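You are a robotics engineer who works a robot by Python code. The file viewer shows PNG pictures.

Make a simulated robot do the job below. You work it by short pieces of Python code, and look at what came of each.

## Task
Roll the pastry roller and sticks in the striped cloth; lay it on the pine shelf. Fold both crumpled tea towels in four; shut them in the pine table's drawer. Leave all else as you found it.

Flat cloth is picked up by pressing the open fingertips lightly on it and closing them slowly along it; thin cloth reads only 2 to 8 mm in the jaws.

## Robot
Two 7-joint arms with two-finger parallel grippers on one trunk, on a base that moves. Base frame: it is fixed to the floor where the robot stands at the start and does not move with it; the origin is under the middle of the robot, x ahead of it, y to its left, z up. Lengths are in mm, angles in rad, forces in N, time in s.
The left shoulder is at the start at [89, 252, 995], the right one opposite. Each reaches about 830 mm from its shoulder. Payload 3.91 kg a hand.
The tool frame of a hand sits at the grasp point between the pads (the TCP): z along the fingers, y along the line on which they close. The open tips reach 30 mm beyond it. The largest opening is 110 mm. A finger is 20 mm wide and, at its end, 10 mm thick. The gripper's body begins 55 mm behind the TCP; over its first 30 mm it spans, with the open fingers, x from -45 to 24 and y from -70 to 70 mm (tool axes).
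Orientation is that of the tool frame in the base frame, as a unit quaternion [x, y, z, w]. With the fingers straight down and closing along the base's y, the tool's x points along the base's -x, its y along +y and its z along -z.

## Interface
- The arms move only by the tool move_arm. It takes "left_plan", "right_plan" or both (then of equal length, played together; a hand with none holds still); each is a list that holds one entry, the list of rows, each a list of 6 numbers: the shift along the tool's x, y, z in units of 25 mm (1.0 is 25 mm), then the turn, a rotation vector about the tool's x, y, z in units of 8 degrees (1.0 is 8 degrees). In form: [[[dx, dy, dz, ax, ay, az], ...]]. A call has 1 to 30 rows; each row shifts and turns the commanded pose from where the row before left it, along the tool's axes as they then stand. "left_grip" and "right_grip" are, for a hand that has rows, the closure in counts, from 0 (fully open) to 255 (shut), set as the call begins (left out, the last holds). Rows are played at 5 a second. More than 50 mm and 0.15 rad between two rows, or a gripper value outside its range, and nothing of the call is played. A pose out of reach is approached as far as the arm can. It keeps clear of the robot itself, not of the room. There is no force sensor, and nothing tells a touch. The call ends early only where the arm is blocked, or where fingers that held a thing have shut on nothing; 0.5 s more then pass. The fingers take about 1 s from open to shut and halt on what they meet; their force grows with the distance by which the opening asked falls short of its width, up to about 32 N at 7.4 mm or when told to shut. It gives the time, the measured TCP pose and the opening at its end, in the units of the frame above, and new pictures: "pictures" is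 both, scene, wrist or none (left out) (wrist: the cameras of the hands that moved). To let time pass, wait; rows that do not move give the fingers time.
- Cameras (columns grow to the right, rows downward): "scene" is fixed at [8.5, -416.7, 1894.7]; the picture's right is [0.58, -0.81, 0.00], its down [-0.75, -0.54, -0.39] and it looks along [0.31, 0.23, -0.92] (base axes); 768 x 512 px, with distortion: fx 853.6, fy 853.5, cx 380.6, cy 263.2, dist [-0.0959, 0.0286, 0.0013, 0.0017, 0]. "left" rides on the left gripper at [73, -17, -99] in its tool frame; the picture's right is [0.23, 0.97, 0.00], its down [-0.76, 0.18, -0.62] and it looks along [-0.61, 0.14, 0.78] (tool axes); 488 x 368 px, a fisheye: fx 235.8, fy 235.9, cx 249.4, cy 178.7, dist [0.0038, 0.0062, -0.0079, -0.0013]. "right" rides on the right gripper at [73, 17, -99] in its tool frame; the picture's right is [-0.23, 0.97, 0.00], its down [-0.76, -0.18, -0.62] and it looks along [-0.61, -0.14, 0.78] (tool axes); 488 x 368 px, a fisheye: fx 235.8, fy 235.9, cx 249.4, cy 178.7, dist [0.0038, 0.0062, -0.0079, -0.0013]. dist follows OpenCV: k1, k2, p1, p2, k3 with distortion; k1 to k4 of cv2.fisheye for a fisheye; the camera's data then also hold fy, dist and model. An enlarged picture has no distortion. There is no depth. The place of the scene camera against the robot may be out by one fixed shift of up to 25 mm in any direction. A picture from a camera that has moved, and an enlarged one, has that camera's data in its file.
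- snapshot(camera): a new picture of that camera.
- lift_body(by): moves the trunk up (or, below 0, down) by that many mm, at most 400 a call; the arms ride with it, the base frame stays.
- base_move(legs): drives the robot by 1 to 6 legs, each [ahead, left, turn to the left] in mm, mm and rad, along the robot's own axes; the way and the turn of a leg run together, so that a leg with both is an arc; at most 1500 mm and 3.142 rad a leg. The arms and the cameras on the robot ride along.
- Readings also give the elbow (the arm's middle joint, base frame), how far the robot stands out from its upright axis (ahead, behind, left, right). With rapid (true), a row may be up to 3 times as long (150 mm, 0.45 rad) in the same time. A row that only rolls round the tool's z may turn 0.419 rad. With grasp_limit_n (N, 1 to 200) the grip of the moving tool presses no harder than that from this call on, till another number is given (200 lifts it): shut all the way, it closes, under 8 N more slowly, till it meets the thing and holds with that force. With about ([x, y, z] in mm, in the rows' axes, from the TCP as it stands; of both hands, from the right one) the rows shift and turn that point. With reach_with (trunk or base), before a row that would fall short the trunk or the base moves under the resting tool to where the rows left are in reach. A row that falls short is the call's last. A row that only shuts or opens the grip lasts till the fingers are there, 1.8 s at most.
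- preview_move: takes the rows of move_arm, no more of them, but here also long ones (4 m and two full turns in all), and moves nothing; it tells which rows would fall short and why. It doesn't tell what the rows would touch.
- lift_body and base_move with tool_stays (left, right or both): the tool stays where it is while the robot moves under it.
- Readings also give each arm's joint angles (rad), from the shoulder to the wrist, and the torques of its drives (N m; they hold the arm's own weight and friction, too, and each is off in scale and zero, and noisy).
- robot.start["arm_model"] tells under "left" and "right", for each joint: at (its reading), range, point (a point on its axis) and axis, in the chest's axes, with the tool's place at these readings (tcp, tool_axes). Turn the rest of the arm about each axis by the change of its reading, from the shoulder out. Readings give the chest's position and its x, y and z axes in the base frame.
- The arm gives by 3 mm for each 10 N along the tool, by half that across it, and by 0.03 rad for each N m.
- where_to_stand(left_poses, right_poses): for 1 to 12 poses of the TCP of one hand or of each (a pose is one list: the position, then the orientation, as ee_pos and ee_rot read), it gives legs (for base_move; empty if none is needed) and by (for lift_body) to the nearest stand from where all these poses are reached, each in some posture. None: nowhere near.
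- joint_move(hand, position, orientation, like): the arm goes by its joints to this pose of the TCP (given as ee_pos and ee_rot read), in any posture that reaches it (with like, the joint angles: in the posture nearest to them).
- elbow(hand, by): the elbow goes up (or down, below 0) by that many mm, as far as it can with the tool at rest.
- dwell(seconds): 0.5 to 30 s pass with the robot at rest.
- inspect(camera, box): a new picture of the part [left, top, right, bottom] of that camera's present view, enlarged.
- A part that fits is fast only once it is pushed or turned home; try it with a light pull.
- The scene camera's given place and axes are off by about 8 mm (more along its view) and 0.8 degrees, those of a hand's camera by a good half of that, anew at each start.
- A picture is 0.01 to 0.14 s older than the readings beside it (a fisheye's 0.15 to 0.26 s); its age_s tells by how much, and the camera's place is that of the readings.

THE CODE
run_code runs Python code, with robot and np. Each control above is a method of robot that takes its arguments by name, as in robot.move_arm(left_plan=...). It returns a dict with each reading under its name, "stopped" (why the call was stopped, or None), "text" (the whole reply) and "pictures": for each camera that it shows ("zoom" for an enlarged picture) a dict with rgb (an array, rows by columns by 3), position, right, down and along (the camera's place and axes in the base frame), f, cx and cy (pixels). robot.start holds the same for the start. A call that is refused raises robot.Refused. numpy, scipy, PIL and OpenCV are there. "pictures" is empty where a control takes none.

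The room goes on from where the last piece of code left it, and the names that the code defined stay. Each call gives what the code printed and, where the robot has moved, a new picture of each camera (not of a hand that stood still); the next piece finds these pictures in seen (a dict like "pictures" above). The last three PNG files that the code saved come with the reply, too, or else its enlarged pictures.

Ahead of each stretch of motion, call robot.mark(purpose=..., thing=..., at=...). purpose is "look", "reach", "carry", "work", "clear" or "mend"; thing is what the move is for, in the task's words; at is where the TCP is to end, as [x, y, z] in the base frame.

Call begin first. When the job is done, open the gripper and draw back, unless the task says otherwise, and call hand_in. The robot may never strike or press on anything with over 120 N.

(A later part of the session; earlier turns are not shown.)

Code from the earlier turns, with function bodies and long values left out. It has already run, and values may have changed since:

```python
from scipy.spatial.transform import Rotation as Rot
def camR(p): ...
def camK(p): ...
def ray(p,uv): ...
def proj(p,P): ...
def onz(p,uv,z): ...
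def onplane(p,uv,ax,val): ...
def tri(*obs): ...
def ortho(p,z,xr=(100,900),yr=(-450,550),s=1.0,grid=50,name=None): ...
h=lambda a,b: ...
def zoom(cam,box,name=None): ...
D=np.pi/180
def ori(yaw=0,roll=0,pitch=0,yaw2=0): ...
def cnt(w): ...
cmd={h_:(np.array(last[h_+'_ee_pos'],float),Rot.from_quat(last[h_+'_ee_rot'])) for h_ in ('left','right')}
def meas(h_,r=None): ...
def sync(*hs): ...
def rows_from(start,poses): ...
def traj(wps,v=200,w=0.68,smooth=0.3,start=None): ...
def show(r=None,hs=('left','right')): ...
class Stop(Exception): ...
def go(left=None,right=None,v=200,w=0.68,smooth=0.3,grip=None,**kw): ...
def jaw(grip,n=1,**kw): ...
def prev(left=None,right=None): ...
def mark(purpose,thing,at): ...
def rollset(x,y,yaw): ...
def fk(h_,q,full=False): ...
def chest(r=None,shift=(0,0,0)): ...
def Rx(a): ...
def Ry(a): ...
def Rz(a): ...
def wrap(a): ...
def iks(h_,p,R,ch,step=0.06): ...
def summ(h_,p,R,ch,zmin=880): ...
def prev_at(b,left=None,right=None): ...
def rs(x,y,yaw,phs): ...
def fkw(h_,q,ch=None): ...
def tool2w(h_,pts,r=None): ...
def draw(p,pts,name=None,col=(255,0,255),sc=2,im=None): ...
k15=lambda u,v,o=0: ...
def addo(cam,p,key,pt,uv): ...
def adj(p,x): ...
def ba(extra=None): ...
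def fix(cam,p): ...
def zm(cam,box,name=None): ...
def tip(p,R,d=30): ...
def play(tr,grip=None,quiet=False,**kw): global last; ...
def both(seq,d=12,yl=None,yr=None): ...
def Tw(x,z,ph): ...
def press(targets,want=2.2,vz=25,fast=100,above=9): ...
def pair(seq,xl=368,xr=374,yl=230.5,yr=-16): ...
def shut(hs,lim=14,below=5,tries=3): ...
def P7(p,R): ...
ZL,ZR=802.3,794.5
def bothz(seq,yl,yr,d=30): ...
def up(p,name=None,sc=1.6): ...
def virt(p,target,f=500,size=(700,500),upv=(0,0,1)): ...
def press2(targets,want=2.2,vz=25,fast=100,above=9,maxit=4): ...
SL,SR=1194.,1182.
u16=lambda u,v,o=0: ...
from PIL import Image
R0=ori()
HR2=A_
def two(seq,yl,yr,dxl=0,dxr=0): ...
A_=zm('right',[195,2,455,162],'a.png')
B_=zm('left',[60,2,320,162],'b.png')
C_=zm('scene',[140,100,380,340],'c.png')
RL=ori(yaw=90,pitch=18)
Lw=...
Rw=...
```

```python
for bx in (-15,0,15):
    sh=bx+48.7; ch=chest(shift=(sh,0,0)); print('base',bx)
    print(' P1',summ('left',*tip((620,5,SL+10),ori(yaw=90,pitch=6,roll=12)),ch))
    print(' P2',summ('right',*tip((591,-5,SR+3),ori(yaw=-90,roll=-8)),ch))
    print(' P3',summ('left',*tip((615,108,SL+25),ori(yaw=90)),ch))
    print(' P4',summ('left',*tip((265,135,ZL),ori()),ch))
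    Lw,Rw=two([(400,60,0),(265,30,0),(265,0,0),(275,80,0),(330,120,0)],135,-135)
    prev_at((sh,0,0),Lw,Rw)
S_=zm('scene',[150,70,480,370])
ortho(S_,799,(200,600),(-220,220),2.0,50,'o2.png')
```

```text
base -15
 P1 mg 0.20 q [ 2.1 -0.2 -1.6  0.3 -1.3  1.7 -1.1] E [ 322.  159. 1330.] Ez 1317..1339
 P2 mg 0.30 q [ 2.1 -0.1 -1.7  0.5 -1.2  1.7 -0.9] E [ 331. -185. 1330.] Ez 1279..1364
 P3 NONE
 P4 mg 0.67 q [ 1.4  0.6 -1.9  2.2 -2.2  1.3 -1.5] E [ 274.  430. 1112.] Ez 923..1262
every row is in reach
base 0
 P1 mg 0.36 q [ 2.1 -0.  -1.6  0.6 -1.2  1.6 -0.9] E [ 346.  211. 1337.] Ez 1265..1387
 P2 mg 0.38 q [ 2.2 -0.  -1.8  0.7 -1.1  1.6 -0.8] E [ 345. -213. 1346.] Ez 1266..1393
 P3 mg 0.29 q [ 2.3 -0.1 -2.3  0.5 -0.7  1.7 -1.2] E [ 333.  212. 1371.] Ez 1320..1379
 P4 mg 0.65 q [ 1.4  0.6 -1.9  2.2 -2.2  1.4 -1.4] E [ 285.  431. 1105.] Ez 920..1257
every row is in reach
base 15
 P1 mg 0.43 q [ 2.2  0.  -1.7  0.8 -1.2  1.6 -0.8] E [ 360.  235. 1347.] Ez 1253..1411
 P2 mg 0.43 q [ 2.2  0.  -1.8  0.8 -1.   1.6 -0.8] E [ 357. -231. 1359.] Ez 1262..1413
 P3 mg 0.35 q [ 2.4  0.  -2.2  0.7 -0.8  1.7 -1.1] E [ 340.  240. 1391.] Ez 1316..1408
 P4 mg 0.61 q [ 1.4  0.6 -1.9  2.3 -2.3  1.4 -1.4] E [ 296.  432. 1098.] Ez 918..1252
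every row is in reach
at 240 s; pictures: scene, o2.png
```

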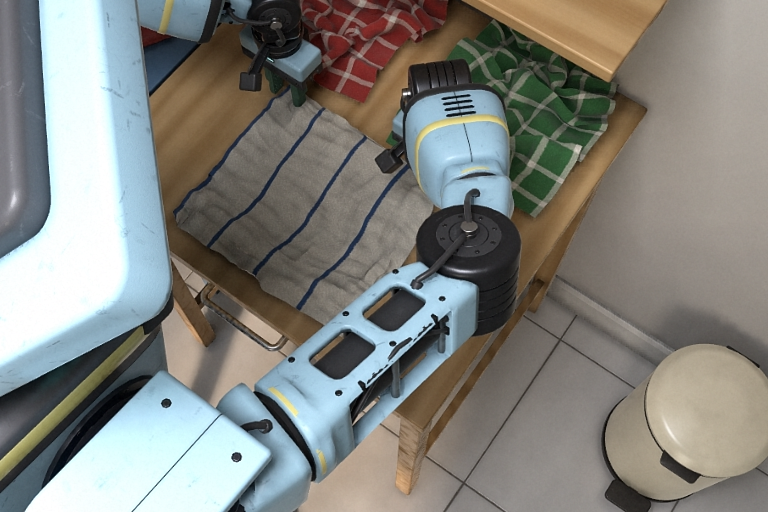

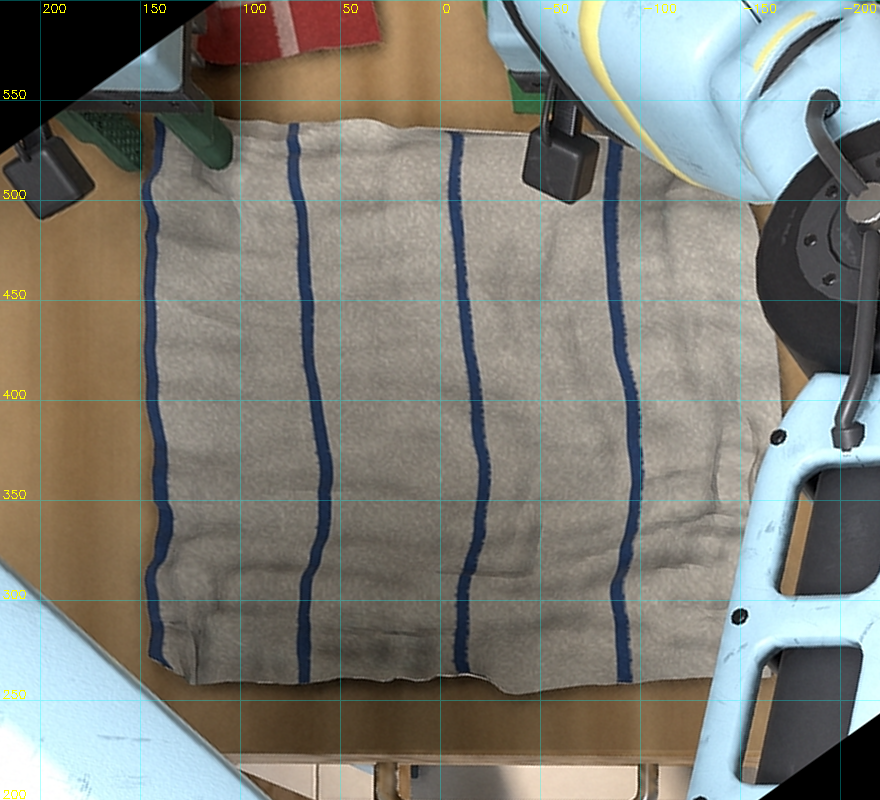

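```python
Lw=[tip((520,132,ZL+45),R0),tip((420,125,ZL+130),ori(yaw=20)),tip((375,95,ZL+300),ori(yaw=55))]
Rw=[tip((520,-133,ZR+45),R0),tip((420,-205,ZR+65),R0),tip((322,-250,ZR+45),R0)]
prev(Lw,Rw)
mark('reach','stick',tip((380,-250,ZR+4),R0)[0])
go(left=Lw,right=Rw,v=[110,220,220],quiet=True)
last=robot.base_move(legs=[[59,0,0]]); sync(); show()
```

```text
every row is in reach
  left: pos [ 431.8   96.6 1132.2] err [0. 0. 0.] rot err [0. 0. 0.] w 34.0 elbow [334.8, 387.9, 1314.0]
     q [2.112, 0.503, -1.637, 1.852, -1.302, 1.574, -0.846] tq [17.55, 0.98, 8.92, -1.3, -0.12, -0.04, 0.11]
  right: pos [ 380.2 -248.7  869.7] err [0. 0. 0.] rot err [0. 0. 0.] w 34.0 elbow [262.1, -500.1, 1192.0]
     q [1.712, 0.93, -2.002, 2.07, -1.899, 1.157, -1.913] tq [12.5, 1.06, 7.76, 0.61, -0.11, 0.03, -0.02]
  t 243.7 stopped None chest [21.8, 1.3, 1234.9] base [17.1, 2.7, 0.005]
at 244 s; pictures: scene, right, left
```

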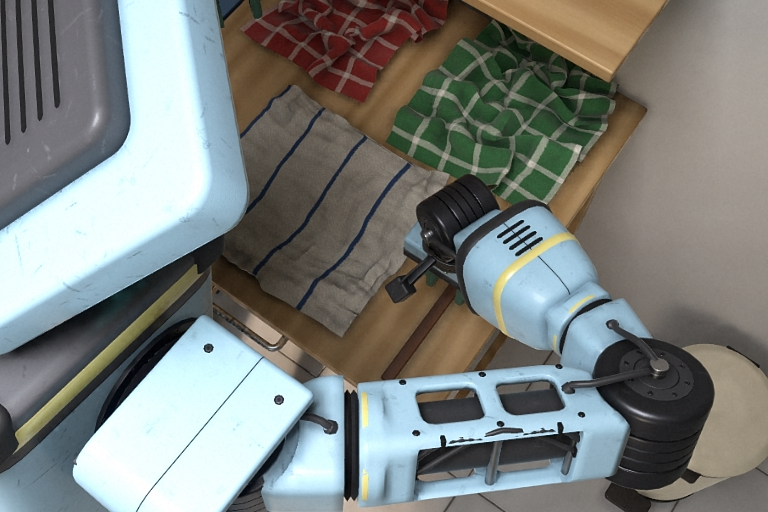

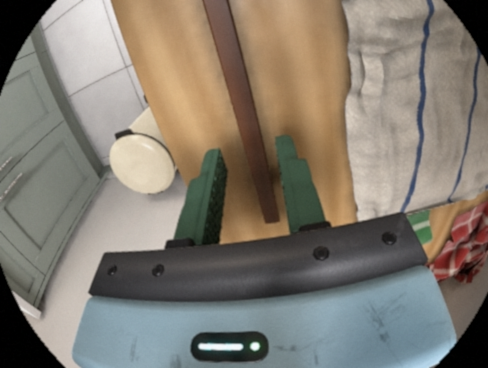

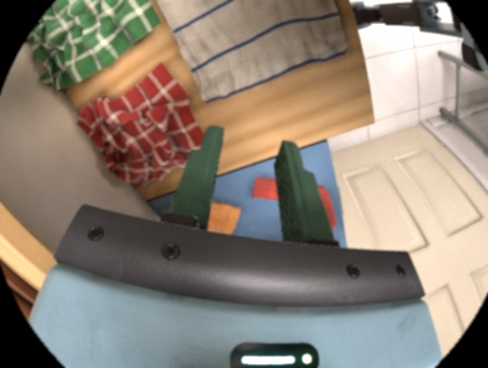

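```python
A_=zm('right',[0,0,488,230])
S_=zm('scene',[190,70,520,420])
i1=ortho(A_,804,(230,560),(-330,-130),2,20)
i2=ortho(S_,799,(230,560),(-290,180),2,20)
Image.fromarray(np.hstack([i2,i1])).save('o.png')
```

```text
at 244 s; pictures: o.png
```

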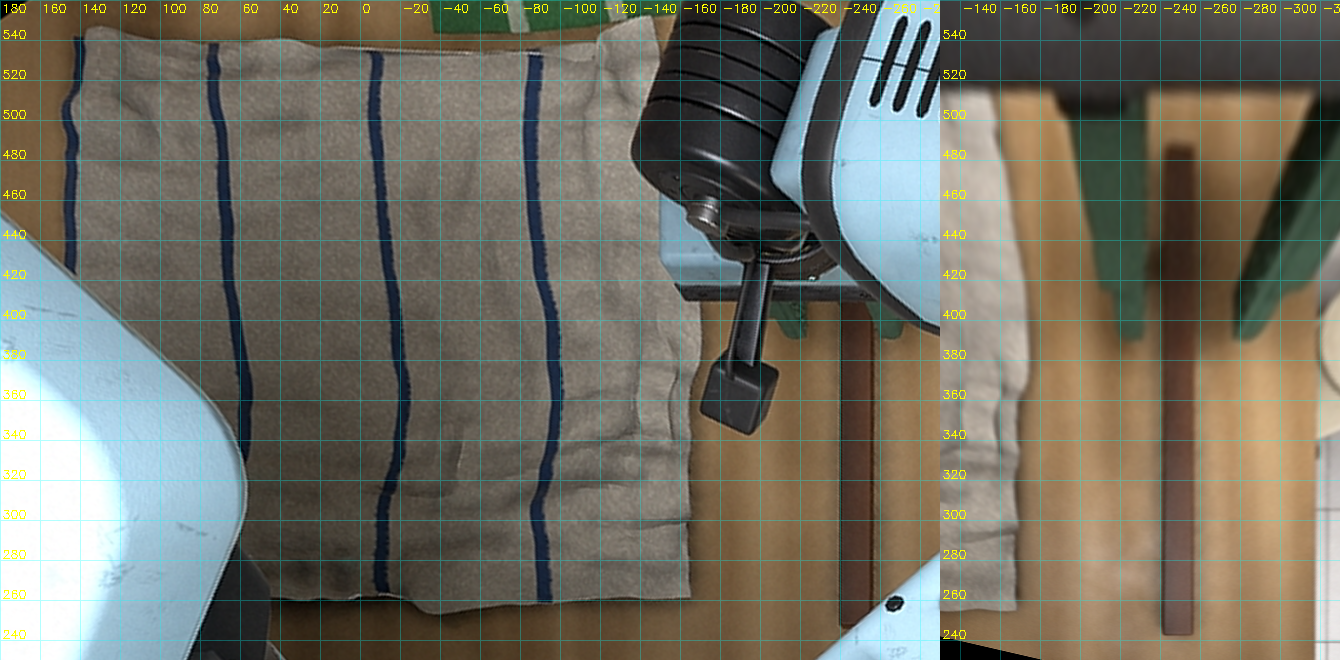

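```python
RL=ori(yaw=90,pitch=6,roll=8)
Lw=[tip((440,75,SL+20),ori(yaw=78)),tip((470,45,SL+80),ori(yaw=88,pitch=4,roll=4)),tip((598,0,SL+90),RL)]
Rw=[tip((370,-250,ZR+22),R0),tip((368,-250,ZR+12),R0),tip((368,-250,ZR+4),R0)]
prev(Lw,Rw)
mark('reach','sticks and pastry roller',Rw[-1][0])
go(left=Lw,right=Rw,v=[170,170,170],grip={'left':55},quiet=True)
jaw({'right':0},grasp_limit_n=12,quiet=True)
shut(['right'],12,17)
show()
L_=zm('left',[0,0,488,260],'b.png')
```

```text
every row is in reach
  widths [15.3]
  left: pos [ 596.3    4.1 1313.1] err [ 1.4 -0.1 -0.4] rot err [ 0.2  0.1 -0.2] w 55.0 elbow [329.2, 165.9, 1374.9]
     q [2.3, -0.178, -1.588, 0.379, -1.237, 1.799, -0.944] tq [20.66, 3.74, 3.77, -1.16, 0.03, -0.24, 0.13]
  right: pos [ 368.9 -249.5  828.2] err [ 0.9  0.5 -0.3] rot err [-0.1  0.2  0. ] w 15.3 elbow [263.1, -496.2, 1169.9]
     q [1.623, 0.909, -2.028, 2.035, -1.997, 1.096, -1.88] tq [12.4, 1.78, 7.46, 1.09, -0.03, 0.08, -0.03]
  t 248.3 stopped None chest [23.4, 1.2, 1234.2] base [17.3, 2.7, 0.005]
at 248 s; pictures: scene, right, left, b.png
```

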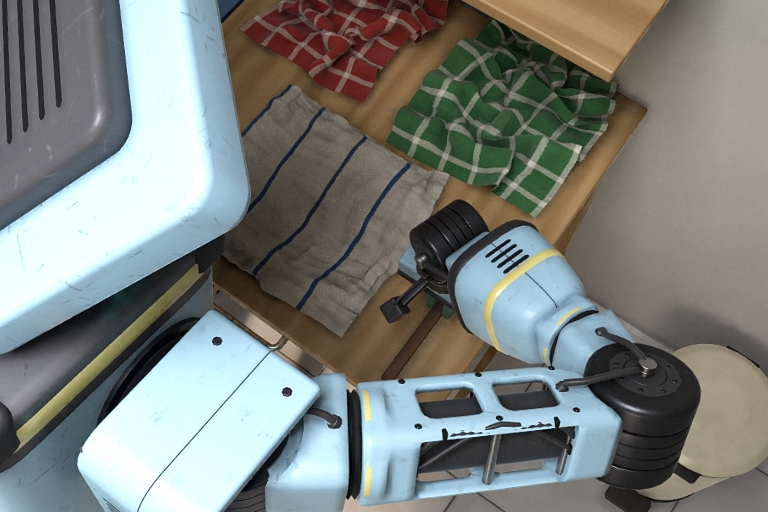

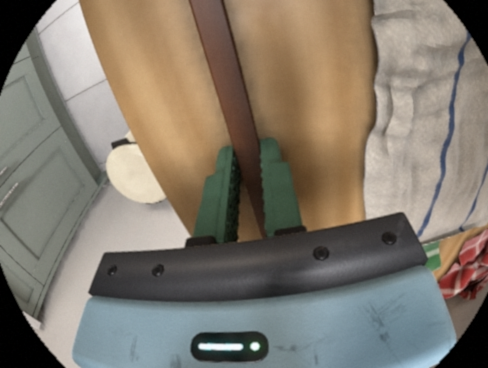

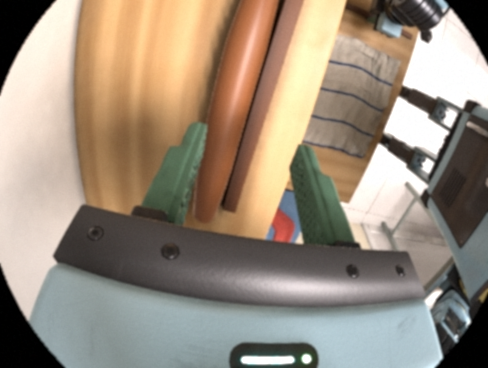

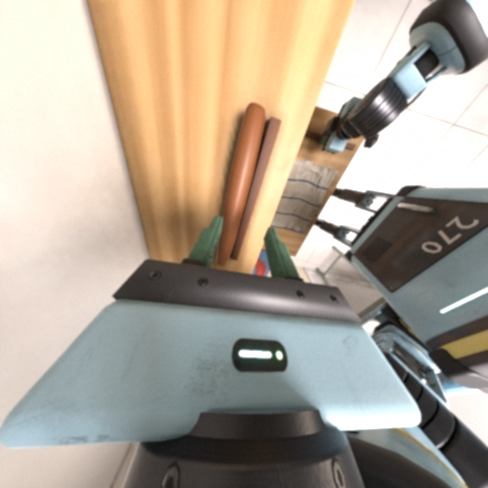

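```python
L2=zm('left',[150,2,350,232])
i1=ortho(L_,SL+17,(530,680),(-160,170),3,20)
i2=ortho(L2,SL+17,(530,680),(-160,170),3,20)
Image.fromarray(np.vstack([i1,i2])).save('o.png')
```

```text
at 248 s; pictures: o.png
```

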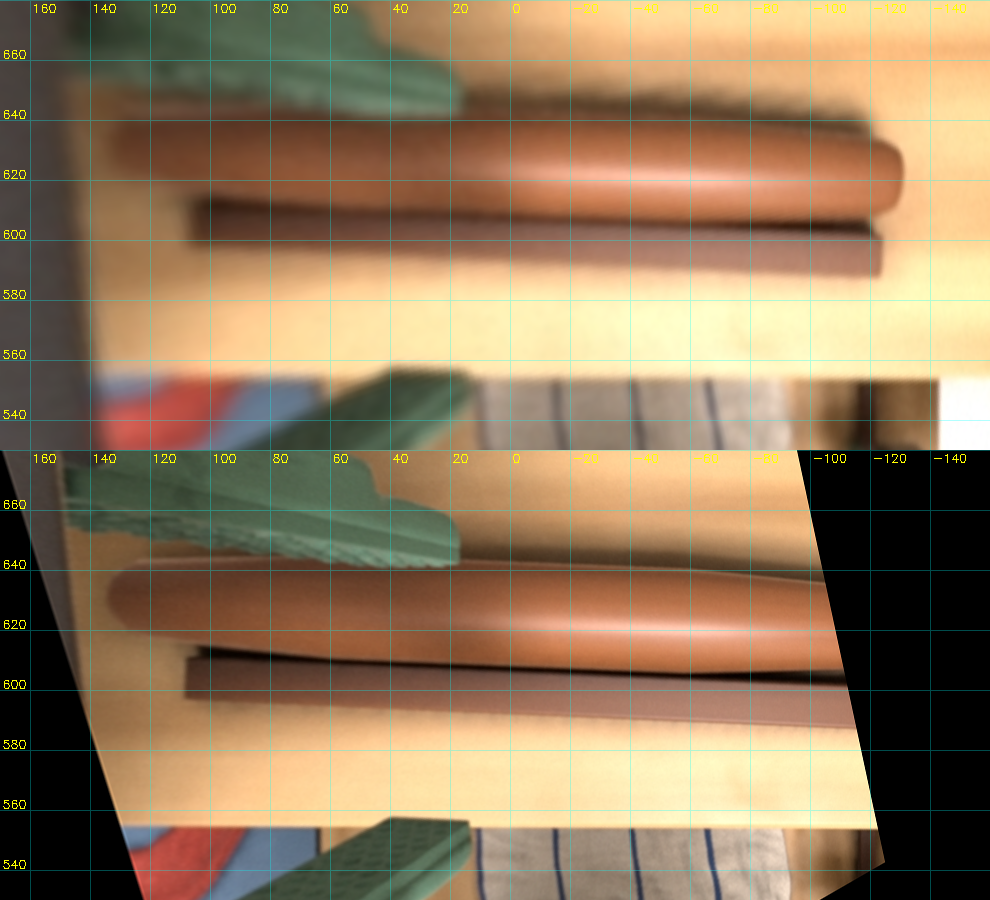

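```python
RL=ori(yaw=90,pitch=10,roll=12,yaw2=-2.4)
RR=ori(yaw=-90)
XS=409;YC=-10
Lw=[tip((615,0,SL+70),RL),tip((629,0,SL+48),RL),tip((630,0,SL+23),RL)]
Rw=[tip((369,-245,ZR+40),R0),tip((400,-70,ZR+50),ori(yaw=-72)),tip((XS,YC,ZR+22),RR)]
prev(Lw+[tip((648,0,SL+22),RL),tip((648,0,SL+11.5),RL)],Rw+[Rw[-1]]*2)
mark('carry','stick',tip((XS,YC,ZR+6),RR)[0])
go(left=Lw,right=Rw,v=[90,200,110],grip={'left':52})
```

```text
every row is in reach
  left: pos [ 626.9    5.7 1245.6] err [ 1.8 -0.7 -0.3] rot err [ 0.1  0.  -0. ] w 52.1 elbow [354.1, 217.0, 1344.1]
     q [2.176, -0.023, -1.592, 0.667, -1.274, 1.562, -0.874] tq [21.73, 2.36, 5.81, -0.93, 0.05, -0.29, 0.06]
  right: pos [410.  -10.  846.9] err [1.  0.  0.4] rot err [ 0.2  0.1 -0. ] w 15.3 elbow [351.0, -304.1, 1111.9]
     q [1.473, 0.251, -1.733, 1.648, -1.936, 1.358, -0.105] tq [15.65, -0.62, 8.41, 1.13, -0.08, -0.01, 0.0]
  t 252.2 stopped None chest [23.1, 1.1, 1234.8] base [17.3, 2.6, 0.005]
at 252 s; pictures: scene, right, left
```

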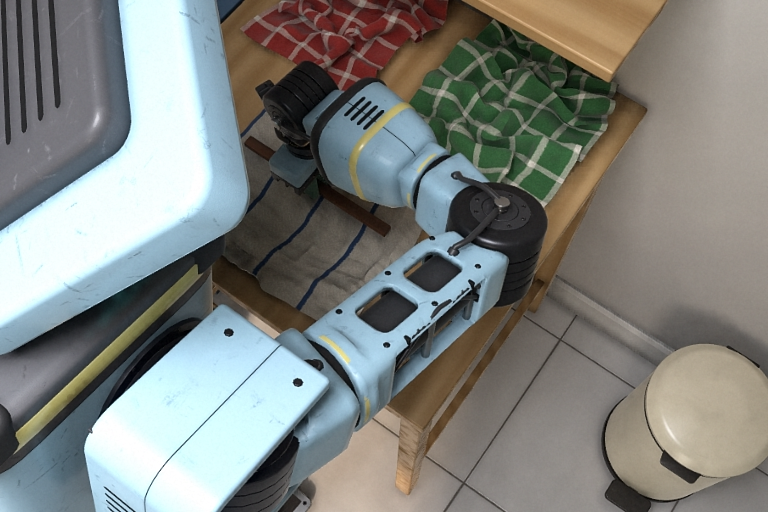

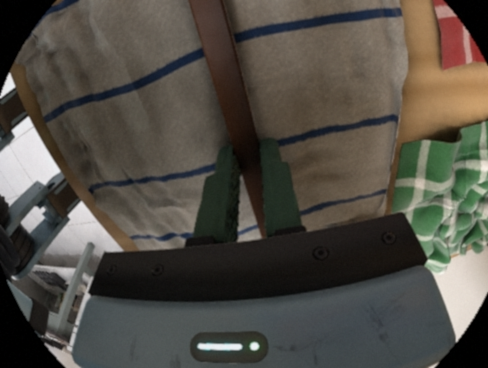

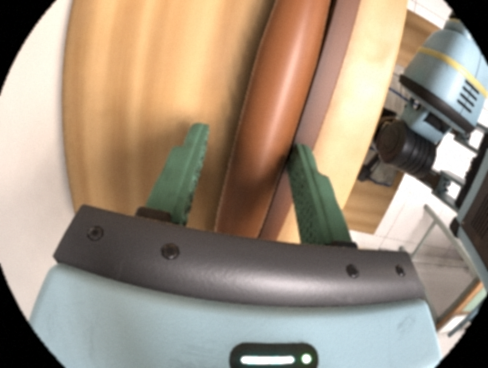

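```python
mark('reach','pastry roller',tip((647,0,SL+11.5),RL)[0])
go(left=[tip((647,0,SL+23),RL)],right=[tip((XS-1,YC,ZR+6),RR)],v=20,smooth=0.3)
L2=zm('left',[180,60,380,260],'b.png')
```

```text
left: pos [ 643.     6.  1245.1] err [ 0.9 -0.4 -0.8] rot err [ 0.1  0.1 -0. ] w 52.1 elbow [348.9, 181.0, 1337.9]
     q [2.164, -0.133, -1.593, 0.419, -1.279, 1.595, -1.009] tq [22.12, 3.22, 3.96, -0.24, 0.05, -0.37, 0.13]
  right: pos [408.9 -10.4 830.5] err [ 0.9 -0.4  0. ] rot err [ 0.2  0.  -0. ] w 15.3 elbow [348.1, -302.0, 1103.0]
     q [1.449, 0.246, -1.749, 1.621, -1.96, 1.332, -0.112] tq [15.58, -1.8, 8.61, 1.11, -0.09, 0.06, -0.02]
  t 253.9 stopped None chest [23.1, 1.2, 1234.8] base [17.3, 2.7, 0.005]
at 254 s; pictures: scene, right, left, b.png
```

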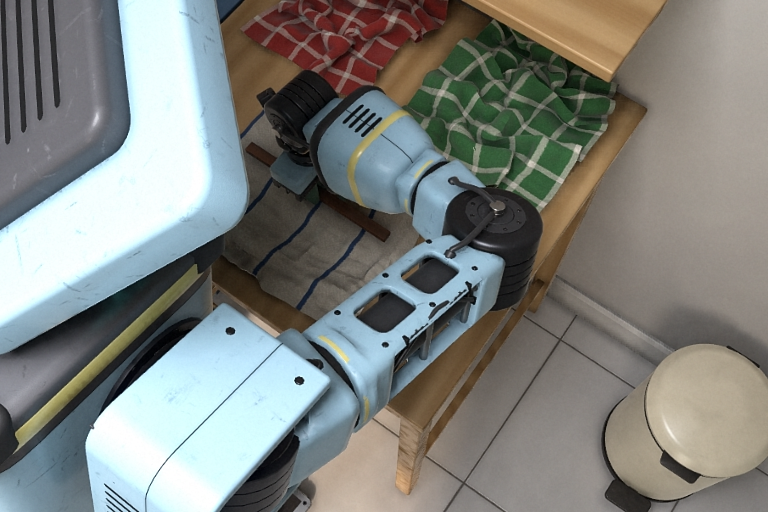

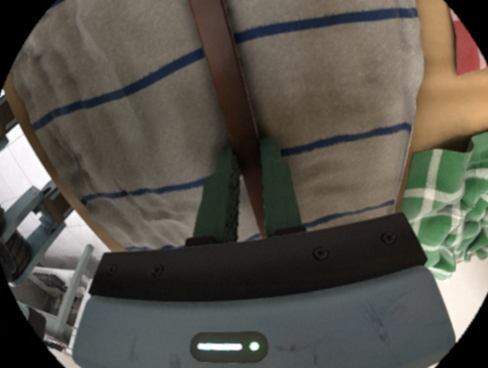

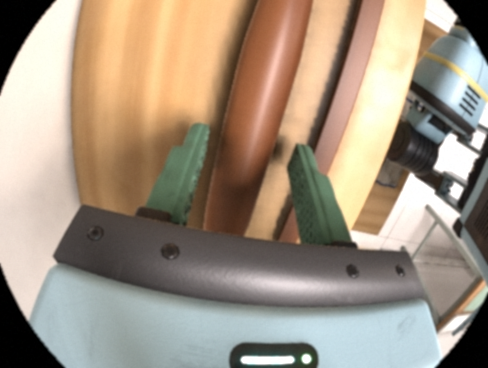

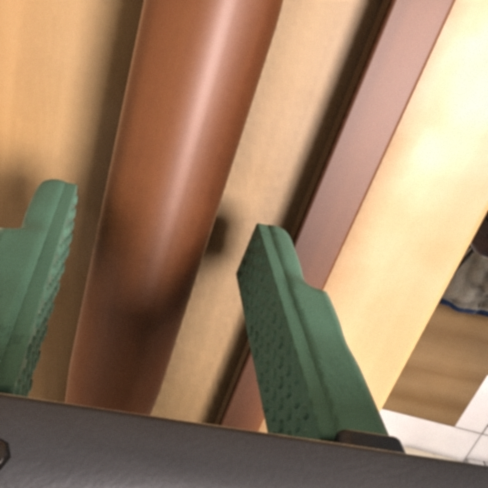

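```python
go(left=[tip((647,0,SL+12),RL)],right=[cmd['right']],v=40,smooth=0.2,grip={'right':30},quiet=True)
go(left=[cmd['left']],right=[tip((XS-1,YC,ZR+40),RR)],v=70,smooth=0.2,grip={'left':0},grasp_limit_n=20,quiet=True)
shut(['left'],20,36)
show()
```

```text
widths [34.2]
  left: pos [ 643.3    6.4 1234. ] err [ 1.2  0.  -0.9] rot err [ 0.2  0.  -0. ] w 34.2 elbow [353.1, 192.0, 1333.9]
     q [2.149, -0.099, -1.597, 0.494, -1.285, 1.567, -0.976] tq [22.24, 2.59, 4.3, -0.22, 0.01, -0.23, 0.14]
  right: pos [409.4 -10.1 865. ] err [ 1.4 -0.1  0.5] rot err [ 0.2  0.  -0. ] w 30.4 elbow [354.1, -307.2, 1119.8]
     q [1.497, 0.262, -1.712, 1.684, -1.916, 1.388, -0.091] tq [15.67, -0.81, 8.76, 0.84, 0.02, 0.09, -0.03]
  t 256.0 stopped None chest [23.1, 1.2, 1234.8] base [17.3, 2.7, 0.005]
at 256 s; pictures: scene, right, left
```

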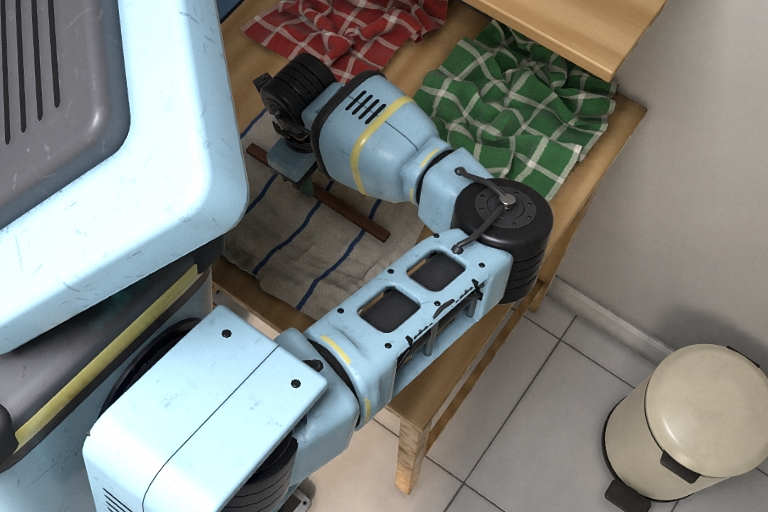

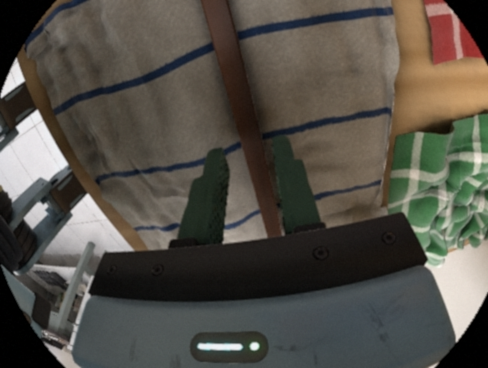

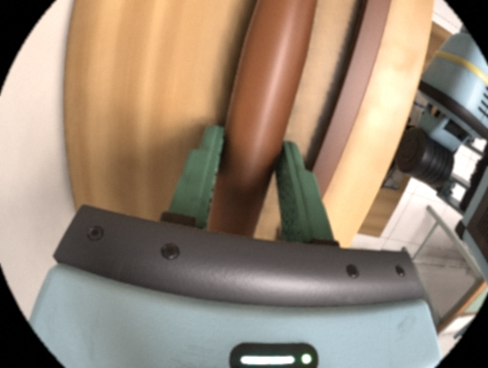

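```python
RL2=ori(yaw=90,pitch=0,roll=12)
RRs=ori(yaw=-90,roll=-4,yaw2=-2.4)
Lw=[tip((640,3,SL+45),RL),tip((520,140,SL+60),ori(yaw=90,pitch=5,roll=12)),tip((440,215,SL+40),RL2),tip((432,240,ZL+230),RL2),tip((436,245,ZL+130),RL2),tip((440,245,ZL+95),RL2)]
Rw=[tip((408,-25,ZR+65),RR),tip((412,-125,ZR+170),RR),tip((420,-140,ZR+330),RR),tip((450,-110,SR+60),RR),tip((560,-30,SR+55),RRs),tip((598,-6,SR+40),RRs)]
prev(Lw+[Lw[-1]],Rw+[tip((600,-6,SR+3.5),RRs)])
for p,R in Lw: print(summ('left',p,R,chest()))
for p,R in Rw: print(summ('right',p,R,chest()))
```

```text
every row is in reach
mg 0.29 q [ 2.2 -0.1 -1.6  0.4 -1.3  1.6 -1. ] E [ 346.  186. 1351.] Ez 1307..1380
mg 0.49 q [ 2.5  0.5 -1.8  1.4 -1.   1.5 -0.7] E [ 286.  398. 1406.] Ez 1285..1498
mg 0.43 q [ 2.5  0.8 -1.8  1.8 -0.9  1.6 -0.7] E [ 234.  480. 1382.] Ez 1269..1482
mg 0.71 q [ 2.1  1.  -1.8  2.  -1.3  1.3 -0.6] E [ 235.  522. 1274.] Ez 1085..1434
mg 0.79 q [ 1.7  1.  -1.7  2.  -1.6  1.2 -0.6] E [ 240.  521. 1208.] Ez 1003..1376
mg 0.84 q [ 1.7  1.  -1.7  1.9 -1.6  1.2 -0.7] E [ 244.  516. 1191.] Ez 978..1342
mg 0.69 q [ 1.7  0.3 -1.8  1.8 -1.8  1.3 -0. ] E [ 365. -317. 1169.] Ez 976..1335
mg 0.67 q [ 2.   0.6 -1.9  2.  -1.6  1.3 -0.2] E [ 334. -412. 1267.] Ez 1071..1417
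mg 0.58 q [ 2.4  0.6 -1.9  2.  -1.1  1.4 -0.3] E [ 292. -419. 1376.] Ez 1221..1502
mg 0.39 q [ 2.6  0.4 -1.9  1.6 -0.9  1.6 -0.5] E [ 279. -366. 1437.] Ez 1326..1520
mg 0.42 q [ 2.5  0.  -2.1  0.9 -0.7  1.6 -0.8] E [ 316. -232. 1422.] Ez 1320..1449
mg 0.25 q [ 2.3 -0.1 -1.9  0.5 -1.   1.7 -0.9] E [ 341. -173. 1361.] Ez 1315..1381
at 256 s; pictures: scene
```

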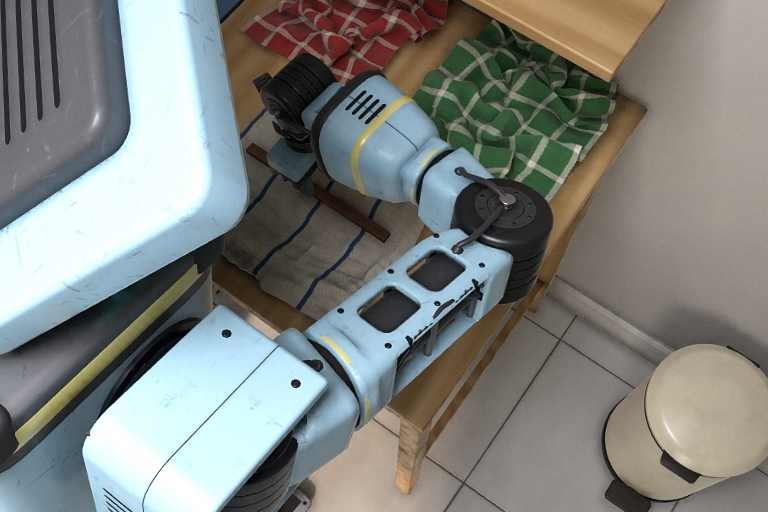

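```python
mark('carry','pastry roller',Lw[-1][0])
go(left=Lw,right=Rw,v=[80,200,220,220,200,120],smooth=0.35,grip={'right':38})
A_=zm('right',[0,0,488,260],'a.png')
ortho(A_,SR+10,(540,660),(-160,170),3,20,'o.png');
```

```text
left: pos [440.7 251.6 926.9] err [0.7 0.4 0.3] rot err [ 0.1 -0.1  0. ] w 34.0 elbow [248.0, 514.9, 1205.1]
     q [1.744, 0.983, -1.826, 1.92, -1.6, 1.114, -0.654] tq [15.4, 0.26, 9.45, 1.38, 0.16, -0.35, -0.01]
  right: pos [ 599.    -8.3 1251.8] err [ 1.1 -0.2 -0.1] rot err [-0.1 -0.1  0.2] w 38.4 elbow [346.1, -173.9, 1348.9]
     q [2.208, -0.138, -1.642, 0.475, -1.229, 1.803, -0.874] tq [19.84, 3.6, 4.63, -2.64, 0.05, -0.07, -0.01]
  t 261.2 stopped None chest [23.4, 1.3, 1234.5] base [17.3, 2.6, 0.005]
at 261 s; pictures: scene, right, left, a.png, o.png
```

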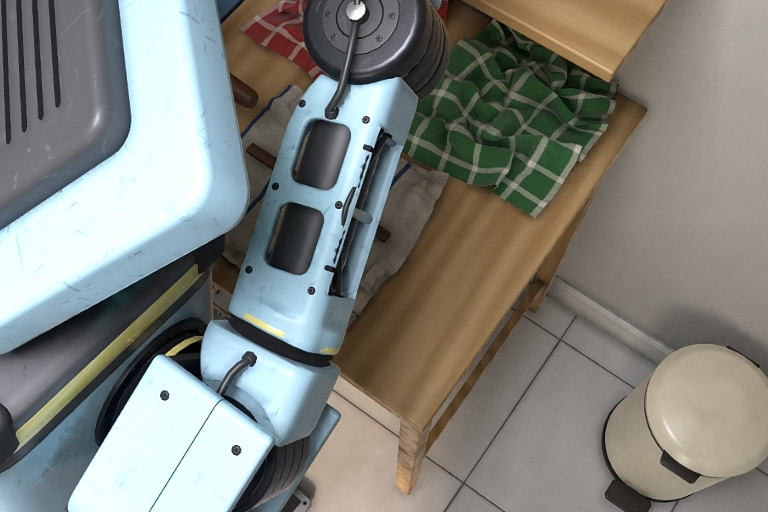

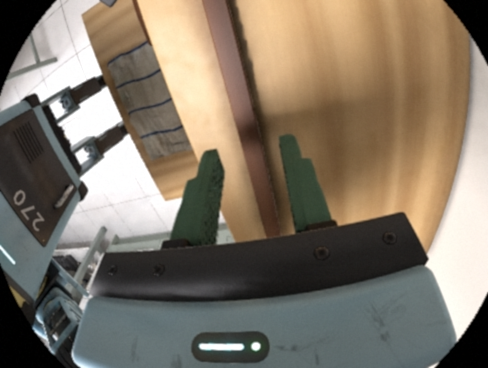

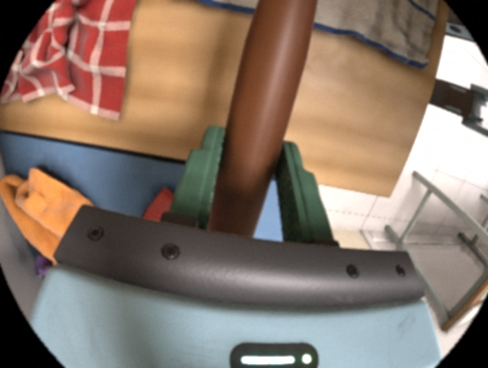

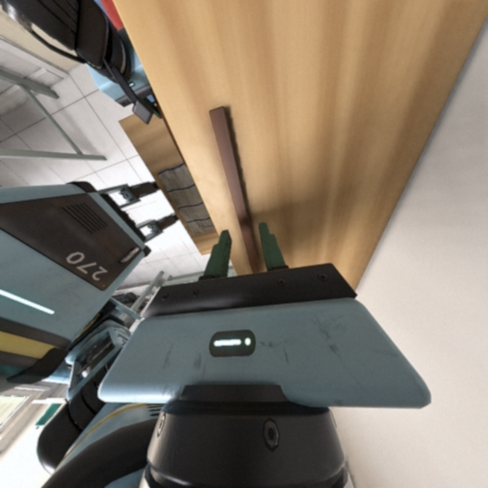

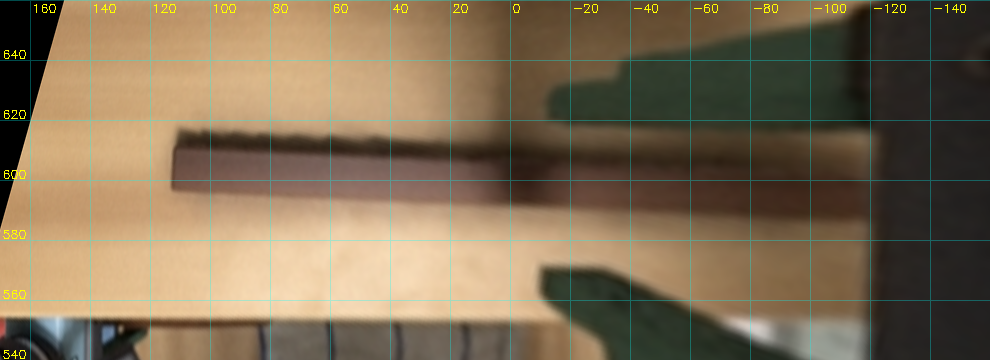

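```python
mark('reach','stick',tip((598,-10,SR+4),RRs)[0])
go(right=[tip((598,-10,SR+14),RRs),tip((598,-10,SR+4),RRs)],v=[90,40],quiet=True)
jaw({'right':0},grasp_limit_n=14,quiet=True)
shut(['right'],14,17)
show(hs=('right',))
assert 12<last['right_width']<17
RRp=ori(yaw=-90,roll=-4)
Rw=[tip((594,-10,SR+32),RRs),tip((480,-25,SR+45),RRp),tip((430,-40,SR+10),RRp),tip((412,-35,ZR+160),RRp),tip((XS-1,YC,ZR+50),RRp),tip((XS-1,YC,ZR+28),RRp)]
prev(None,Rw)
mark('carry','stick',tip((XS-1,YC,ZR+16),RRp)[0])
go(right=Rw,v=[80,200,200,240,180,90],smooth=0.35)
```

```text
widths [15.3]
  right: pos [ 599.5  -12.7 1216.1] err [ 1.6 -0.6  0.2] rot err [-0.  -0.2  0. ] w 15.3 elbow [356.7, -205.0, 1336.1]
     q [2.161, -0.044, -1.649, 0.672, -1.241, 1.723, -0.787] tq [19.86, 2.05, 5.66, -2.87, 0.0, 0.01, -0.04]
  t 264.3 stopped None chest [23.4, 1.2, 1234.5] base [17.3, 2.7, 0.005]
every row is in reach
  right: pos [408.5 -11.8 852.9] err [0.5 0.3 0.5] rot err [-0.   0.1  0. ] w 15.3 elbow [369.0, -301.0, 1176.1]
     q [1.698, 0.236, -1.997, 1.695, -1.761, 1.07, -0.04] tq [16.09, -0.37, 8.68, -0.51, -0.12, -0.09, -0.07]
  t 268.2 stopped None chest [23.1, 1.2, 1235.0] base [17.3, 2.7, 0.005]
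at 268 s; pictures: scene, right
```

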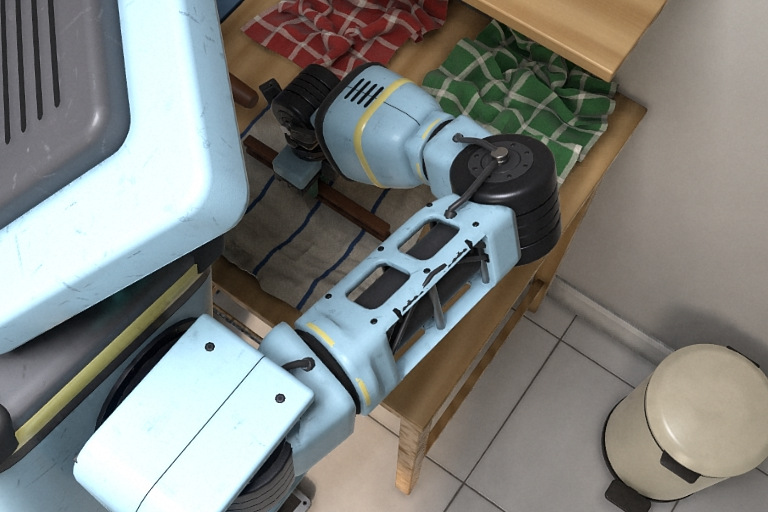

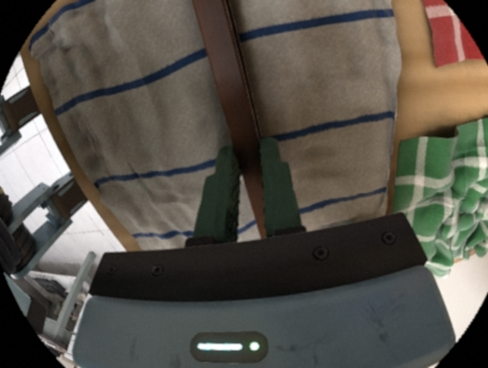

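```python
A_=zm('right',[150,0,330,150],'a.png')
S_=zm('scene',[230,110,420,260],'c.png')
B_=zm('left',[0,0,488,200],'b.png')
```

```text
at 268 s; pictures: a.png, c.png, b.png
```

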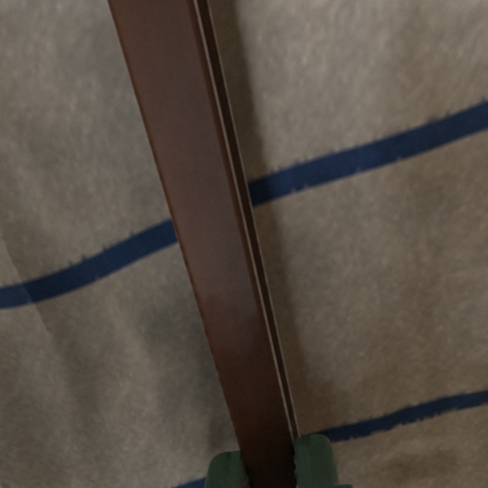

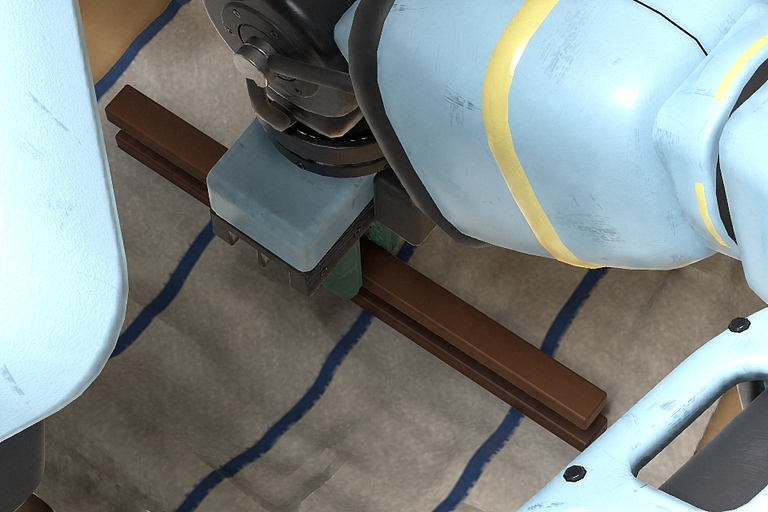

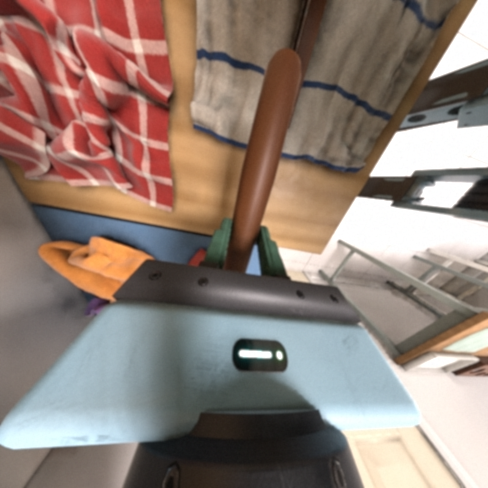

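```python
# near top corners
for n_,uv,z in [('top L',(105,107),831),('low L',(116,137),809),('top R',(584,418),831),('low R',(584,447),809),('top R far',(606,395),831),('low R far',(607,418),809)]:
    print(n_,onz(S_,uv,z).round(1))
# far top edges in the right camera
for n_,uv,z in [('top',(188,0),829),('low',(205,0),807),('top',(276,420),829),('low',(296,420),807)]:
    print(n_,onz(A_,uv,z).round(1))
print(A_['position'])
```

```text
top L [[409.4 120.3 831. ]]
low L [[409.  118.1 809. ]]
top R [[ 408.6 -129.9  831. ]]
low R [[ 406.3 -131.6  809. ]]
top R far [[ 422.2 -131.2  831. ]]
low R far [[ 422.5 -131.7  809. ]]
top [[416.8  90.8 829. ]]
low [[418.4  95.4 807. ]]
top [[414.4   8.4 829. ]]
low [[418.4  -2.1 807. ]]
[427.32011991  59.68516608 953.42410961]
at 268 s; pictures: none, as the robot has not moved
```

```python
go(right=[tip((XS+0.3,YC-1,ZR+16),RRp)],v=25,smooth=0.2)
mark('clear','stick',tip((430,-200,ZR+90),RRp)[0])
jaw({'right':30},n=2,quiet=True)
Rw=[tip((XS+0.3,YC-1,ZR+48),RRp),tip((450,-130,ZR+85),ori(yaw=-55)),tip((500,-215,ZR+80),ori(yaw=-10))]
prev(None,Rw)
go(right=Rw,v=[70,200,200],w=0.7)
```

```text
right: pos [409.8 -13.1 840.1] err [ 0.5 -0.  -0.3] rot err [-0.   0.2 -0.1] w 15.3 elbow [368.0, -298.9, 1167.9]
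     q [1.674, 0.23, -2.007, 1.669, -1.775, 1.054, -0.051] tq [16.38, -0.72, 8.4, -0.19, -0.13, -0.03, 0.01]
  t 269.4 stopped None chest [23.1, 1.2, 1235.0] base [17.3, 2.7, 0.005]
every row is in reach
  right: pos [ 501.  -215.5  904.2] err [ 1.  -0.5 -0.3] rot err [0.2 0.1 0.1] w 30.2 elbow [325.0, -431.1, 1228.0]
     q [1.868, 0.653, -2.046, 1.649, -1.567, 1.119, -1.979] tq [16.75, -0.06, 8.63, -1.47, -0.12, 0.02, 0.02]
  t 273.4 stopped None chest [23.1, 1.2, 1234.9] base [17.3, 2.7, 0.005]
at 273 s; pictures: scene, right
```

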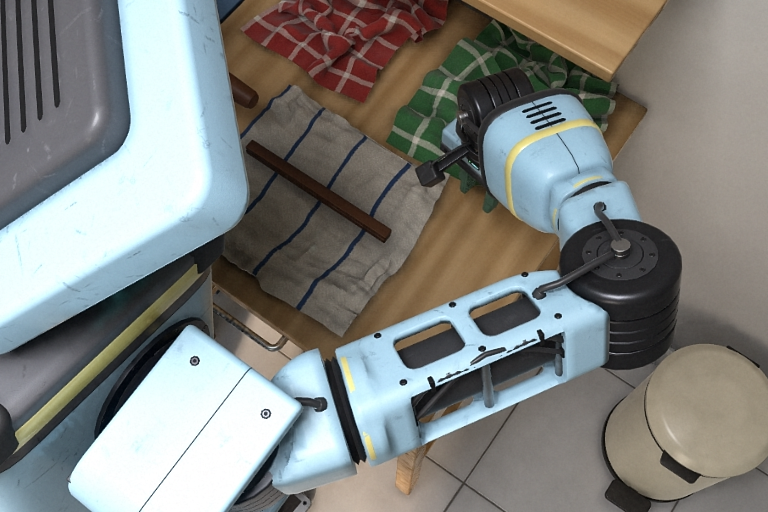

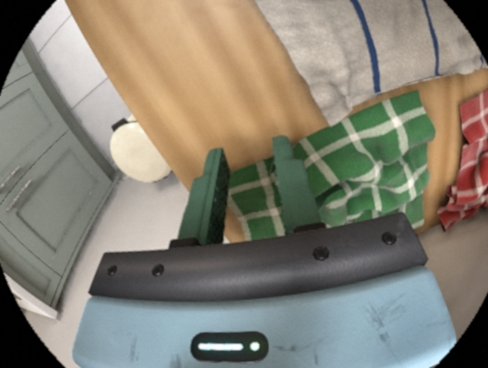

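```python
RL3=ori(yaw=90,pitch=-12,roll=12)
Lw=[tip((447,90,ZL+75),ori(yaw=90,pitch=-8,roll=12)),tip((451,5,ZL+55),RL3),tip((452,-7,ZL+38),RL3)]
prev(Lw+[tip((452,-7,ZL+13),RL3)])
mark('carry','pastry roller',tip((452,-7,ZL+13),RL3)[0])
go(left=Lw,v=[170,150,70],smooth=0.35)
B_=zm('left',[150,2,400,232],'b.png')
S_=zm('scene',[230,90,440,260],'c.png')
ortho(B_,ZL+22,(380,500),(-100,100),4,10,'o.png');
```

```text
every row is in reach
  left: pos [ 4.591e+02 -6.000e-01  8.685e+02] err [ 0.9  0.3 -0.5] rot err [-0.1  0.1 -0. ] w 34.0 elbow [363.1, 297.2, 1148.0]
     q [1.599, 0.216, -1.794, 1.358, -1.44, 1.162, -0.511] tq [20.59, -0.73, 9.01, 1.79, 0.29, -0.16, 0.13]
  t 276.1 stopped None chest [23.4, 1.2, 1234.4] base [17.3, 2.7, 0.005]
at 276 s; pictures: scene, left, b.png, c.png, o.png
```

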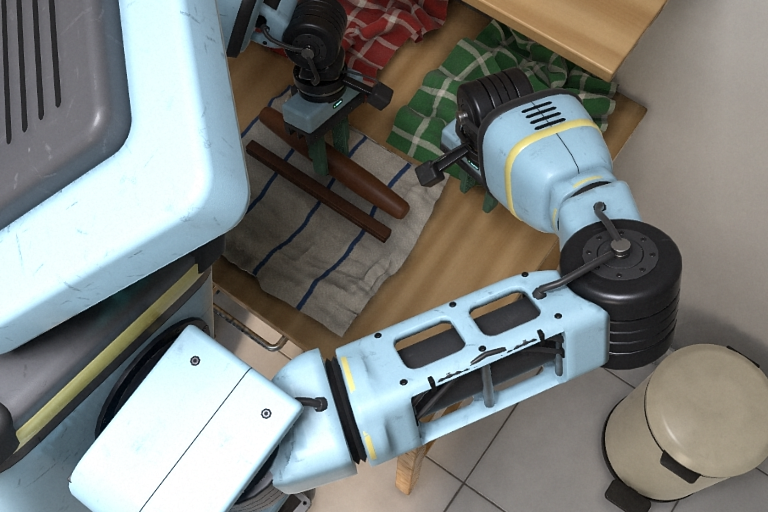

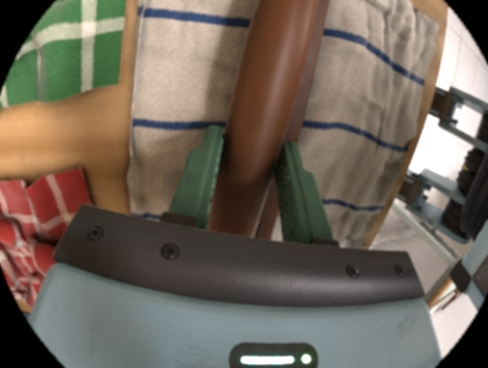

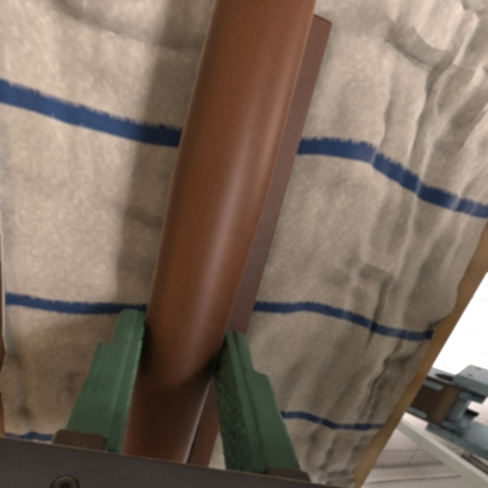

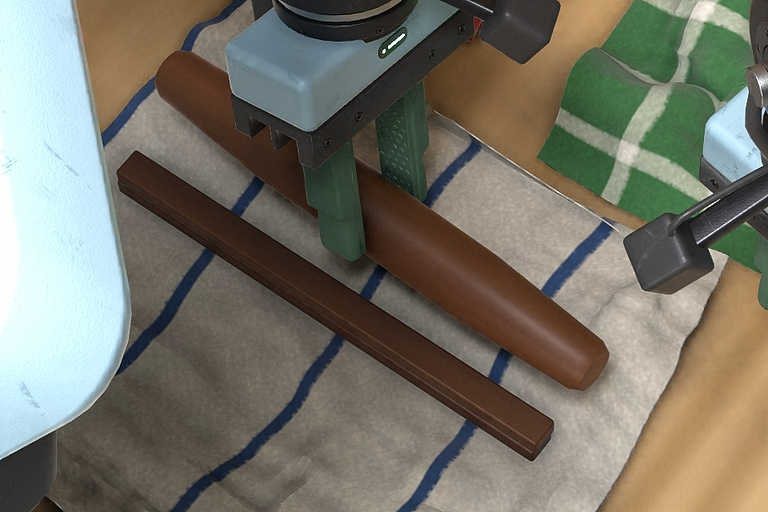

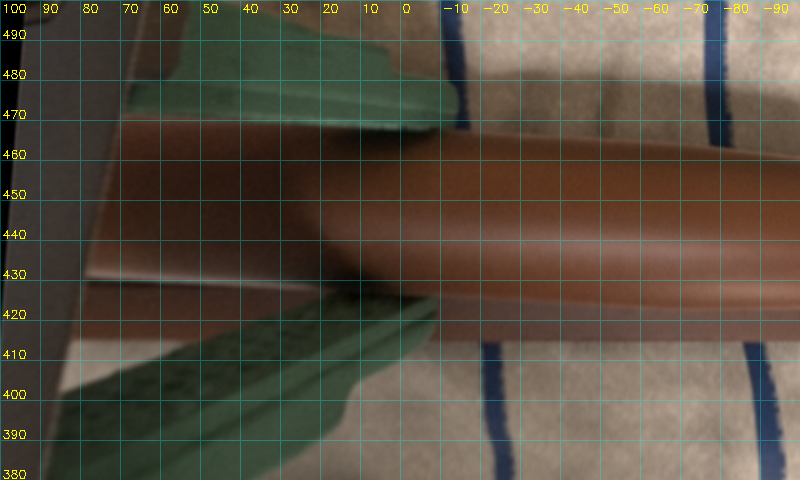

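```python
ax_tool=RL.inv().apply(Rot.from_euler('z',-2.4*D).apply([0,1,0]))
print('axis now',RL3.apply(ax_tool))
RL4=Rot.from_euler('y',22*D)*Rot.from_euler('z',2.4*D)*RL
print('axis new',RL4.apply(ax_tool),RL4.apply([0,0,1]))
print('finger outer tip',onz(S_,(335,257),841).round(1),onz(S_,(357,261),843).round(1))
print('stack inner top',onz(S_,(135,152),819).round(1),onz(S_,(553,420),819).round(1),'outer',onz(S_,(118,172),819).round(1),onz(S_,(532,445),819).round(1))
print('roller ends',onz(S_,(178,78),843).round(1),onz(S_,(594,368),843).round(1))
print('stack end corner',tri((S_,(532,445)),(B_,(331,22))))
```

```text
axis now [ 0.07788509  0.99685236 -0.0148085 ]
axis new [ 5.70081748e-17  1.00000000e+00 -6.19818487e-17] [-0.19985    -0.20475305 -0.95819422]
finger outer tip [[424.2  -6.4 841. ]] [[427.7 -16.9 843. ]]
stack inner top [[422.9 116.8 819. ]] [[ 423.1 -132.5  819. ]] outer [[409.4 116.5 819. ]] [[ 407.  -131.9  819. ]]
roller ends [[457.8 113.9 843. ]] [[ 446.2 -139.   843. ]]
stack end corner (array([ 409.2, -130.2,  813. ]), [0.2, 0.2])
at 276 s; pictures: none, as the robot has not moved
```

```python
go(left=[tip((455,-5,ZL+26),RL4),tip((455,-5,ZL+13),RL4)],v=[40,25],smooth=0.25)
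B_=zm('left',[150,2,400,232],'b.png')
S_=zm('scene',[230,90,440,260],'c.png')
```

```text
left: pos [461.6   1.3 845.4] err [0.6 0.2 1.4] rot err [-0.3  0.1 -0. ] w 34.0 elbow [360.0, 294.1, 1135.8]
     q [1.56, 0.206, -1.81, 1.312, -1.459, 1.127, -0.464] tq [18.01, -1.07, 7.29, 0.99, 0.15, -0.11, 0.07]
  t 277.5 stopped None chest [23.2, 1.2, 1234.5] base [17.3, 2.7, 0.005]
at 278 s; pictures: scene, left, b.png, c.png
```

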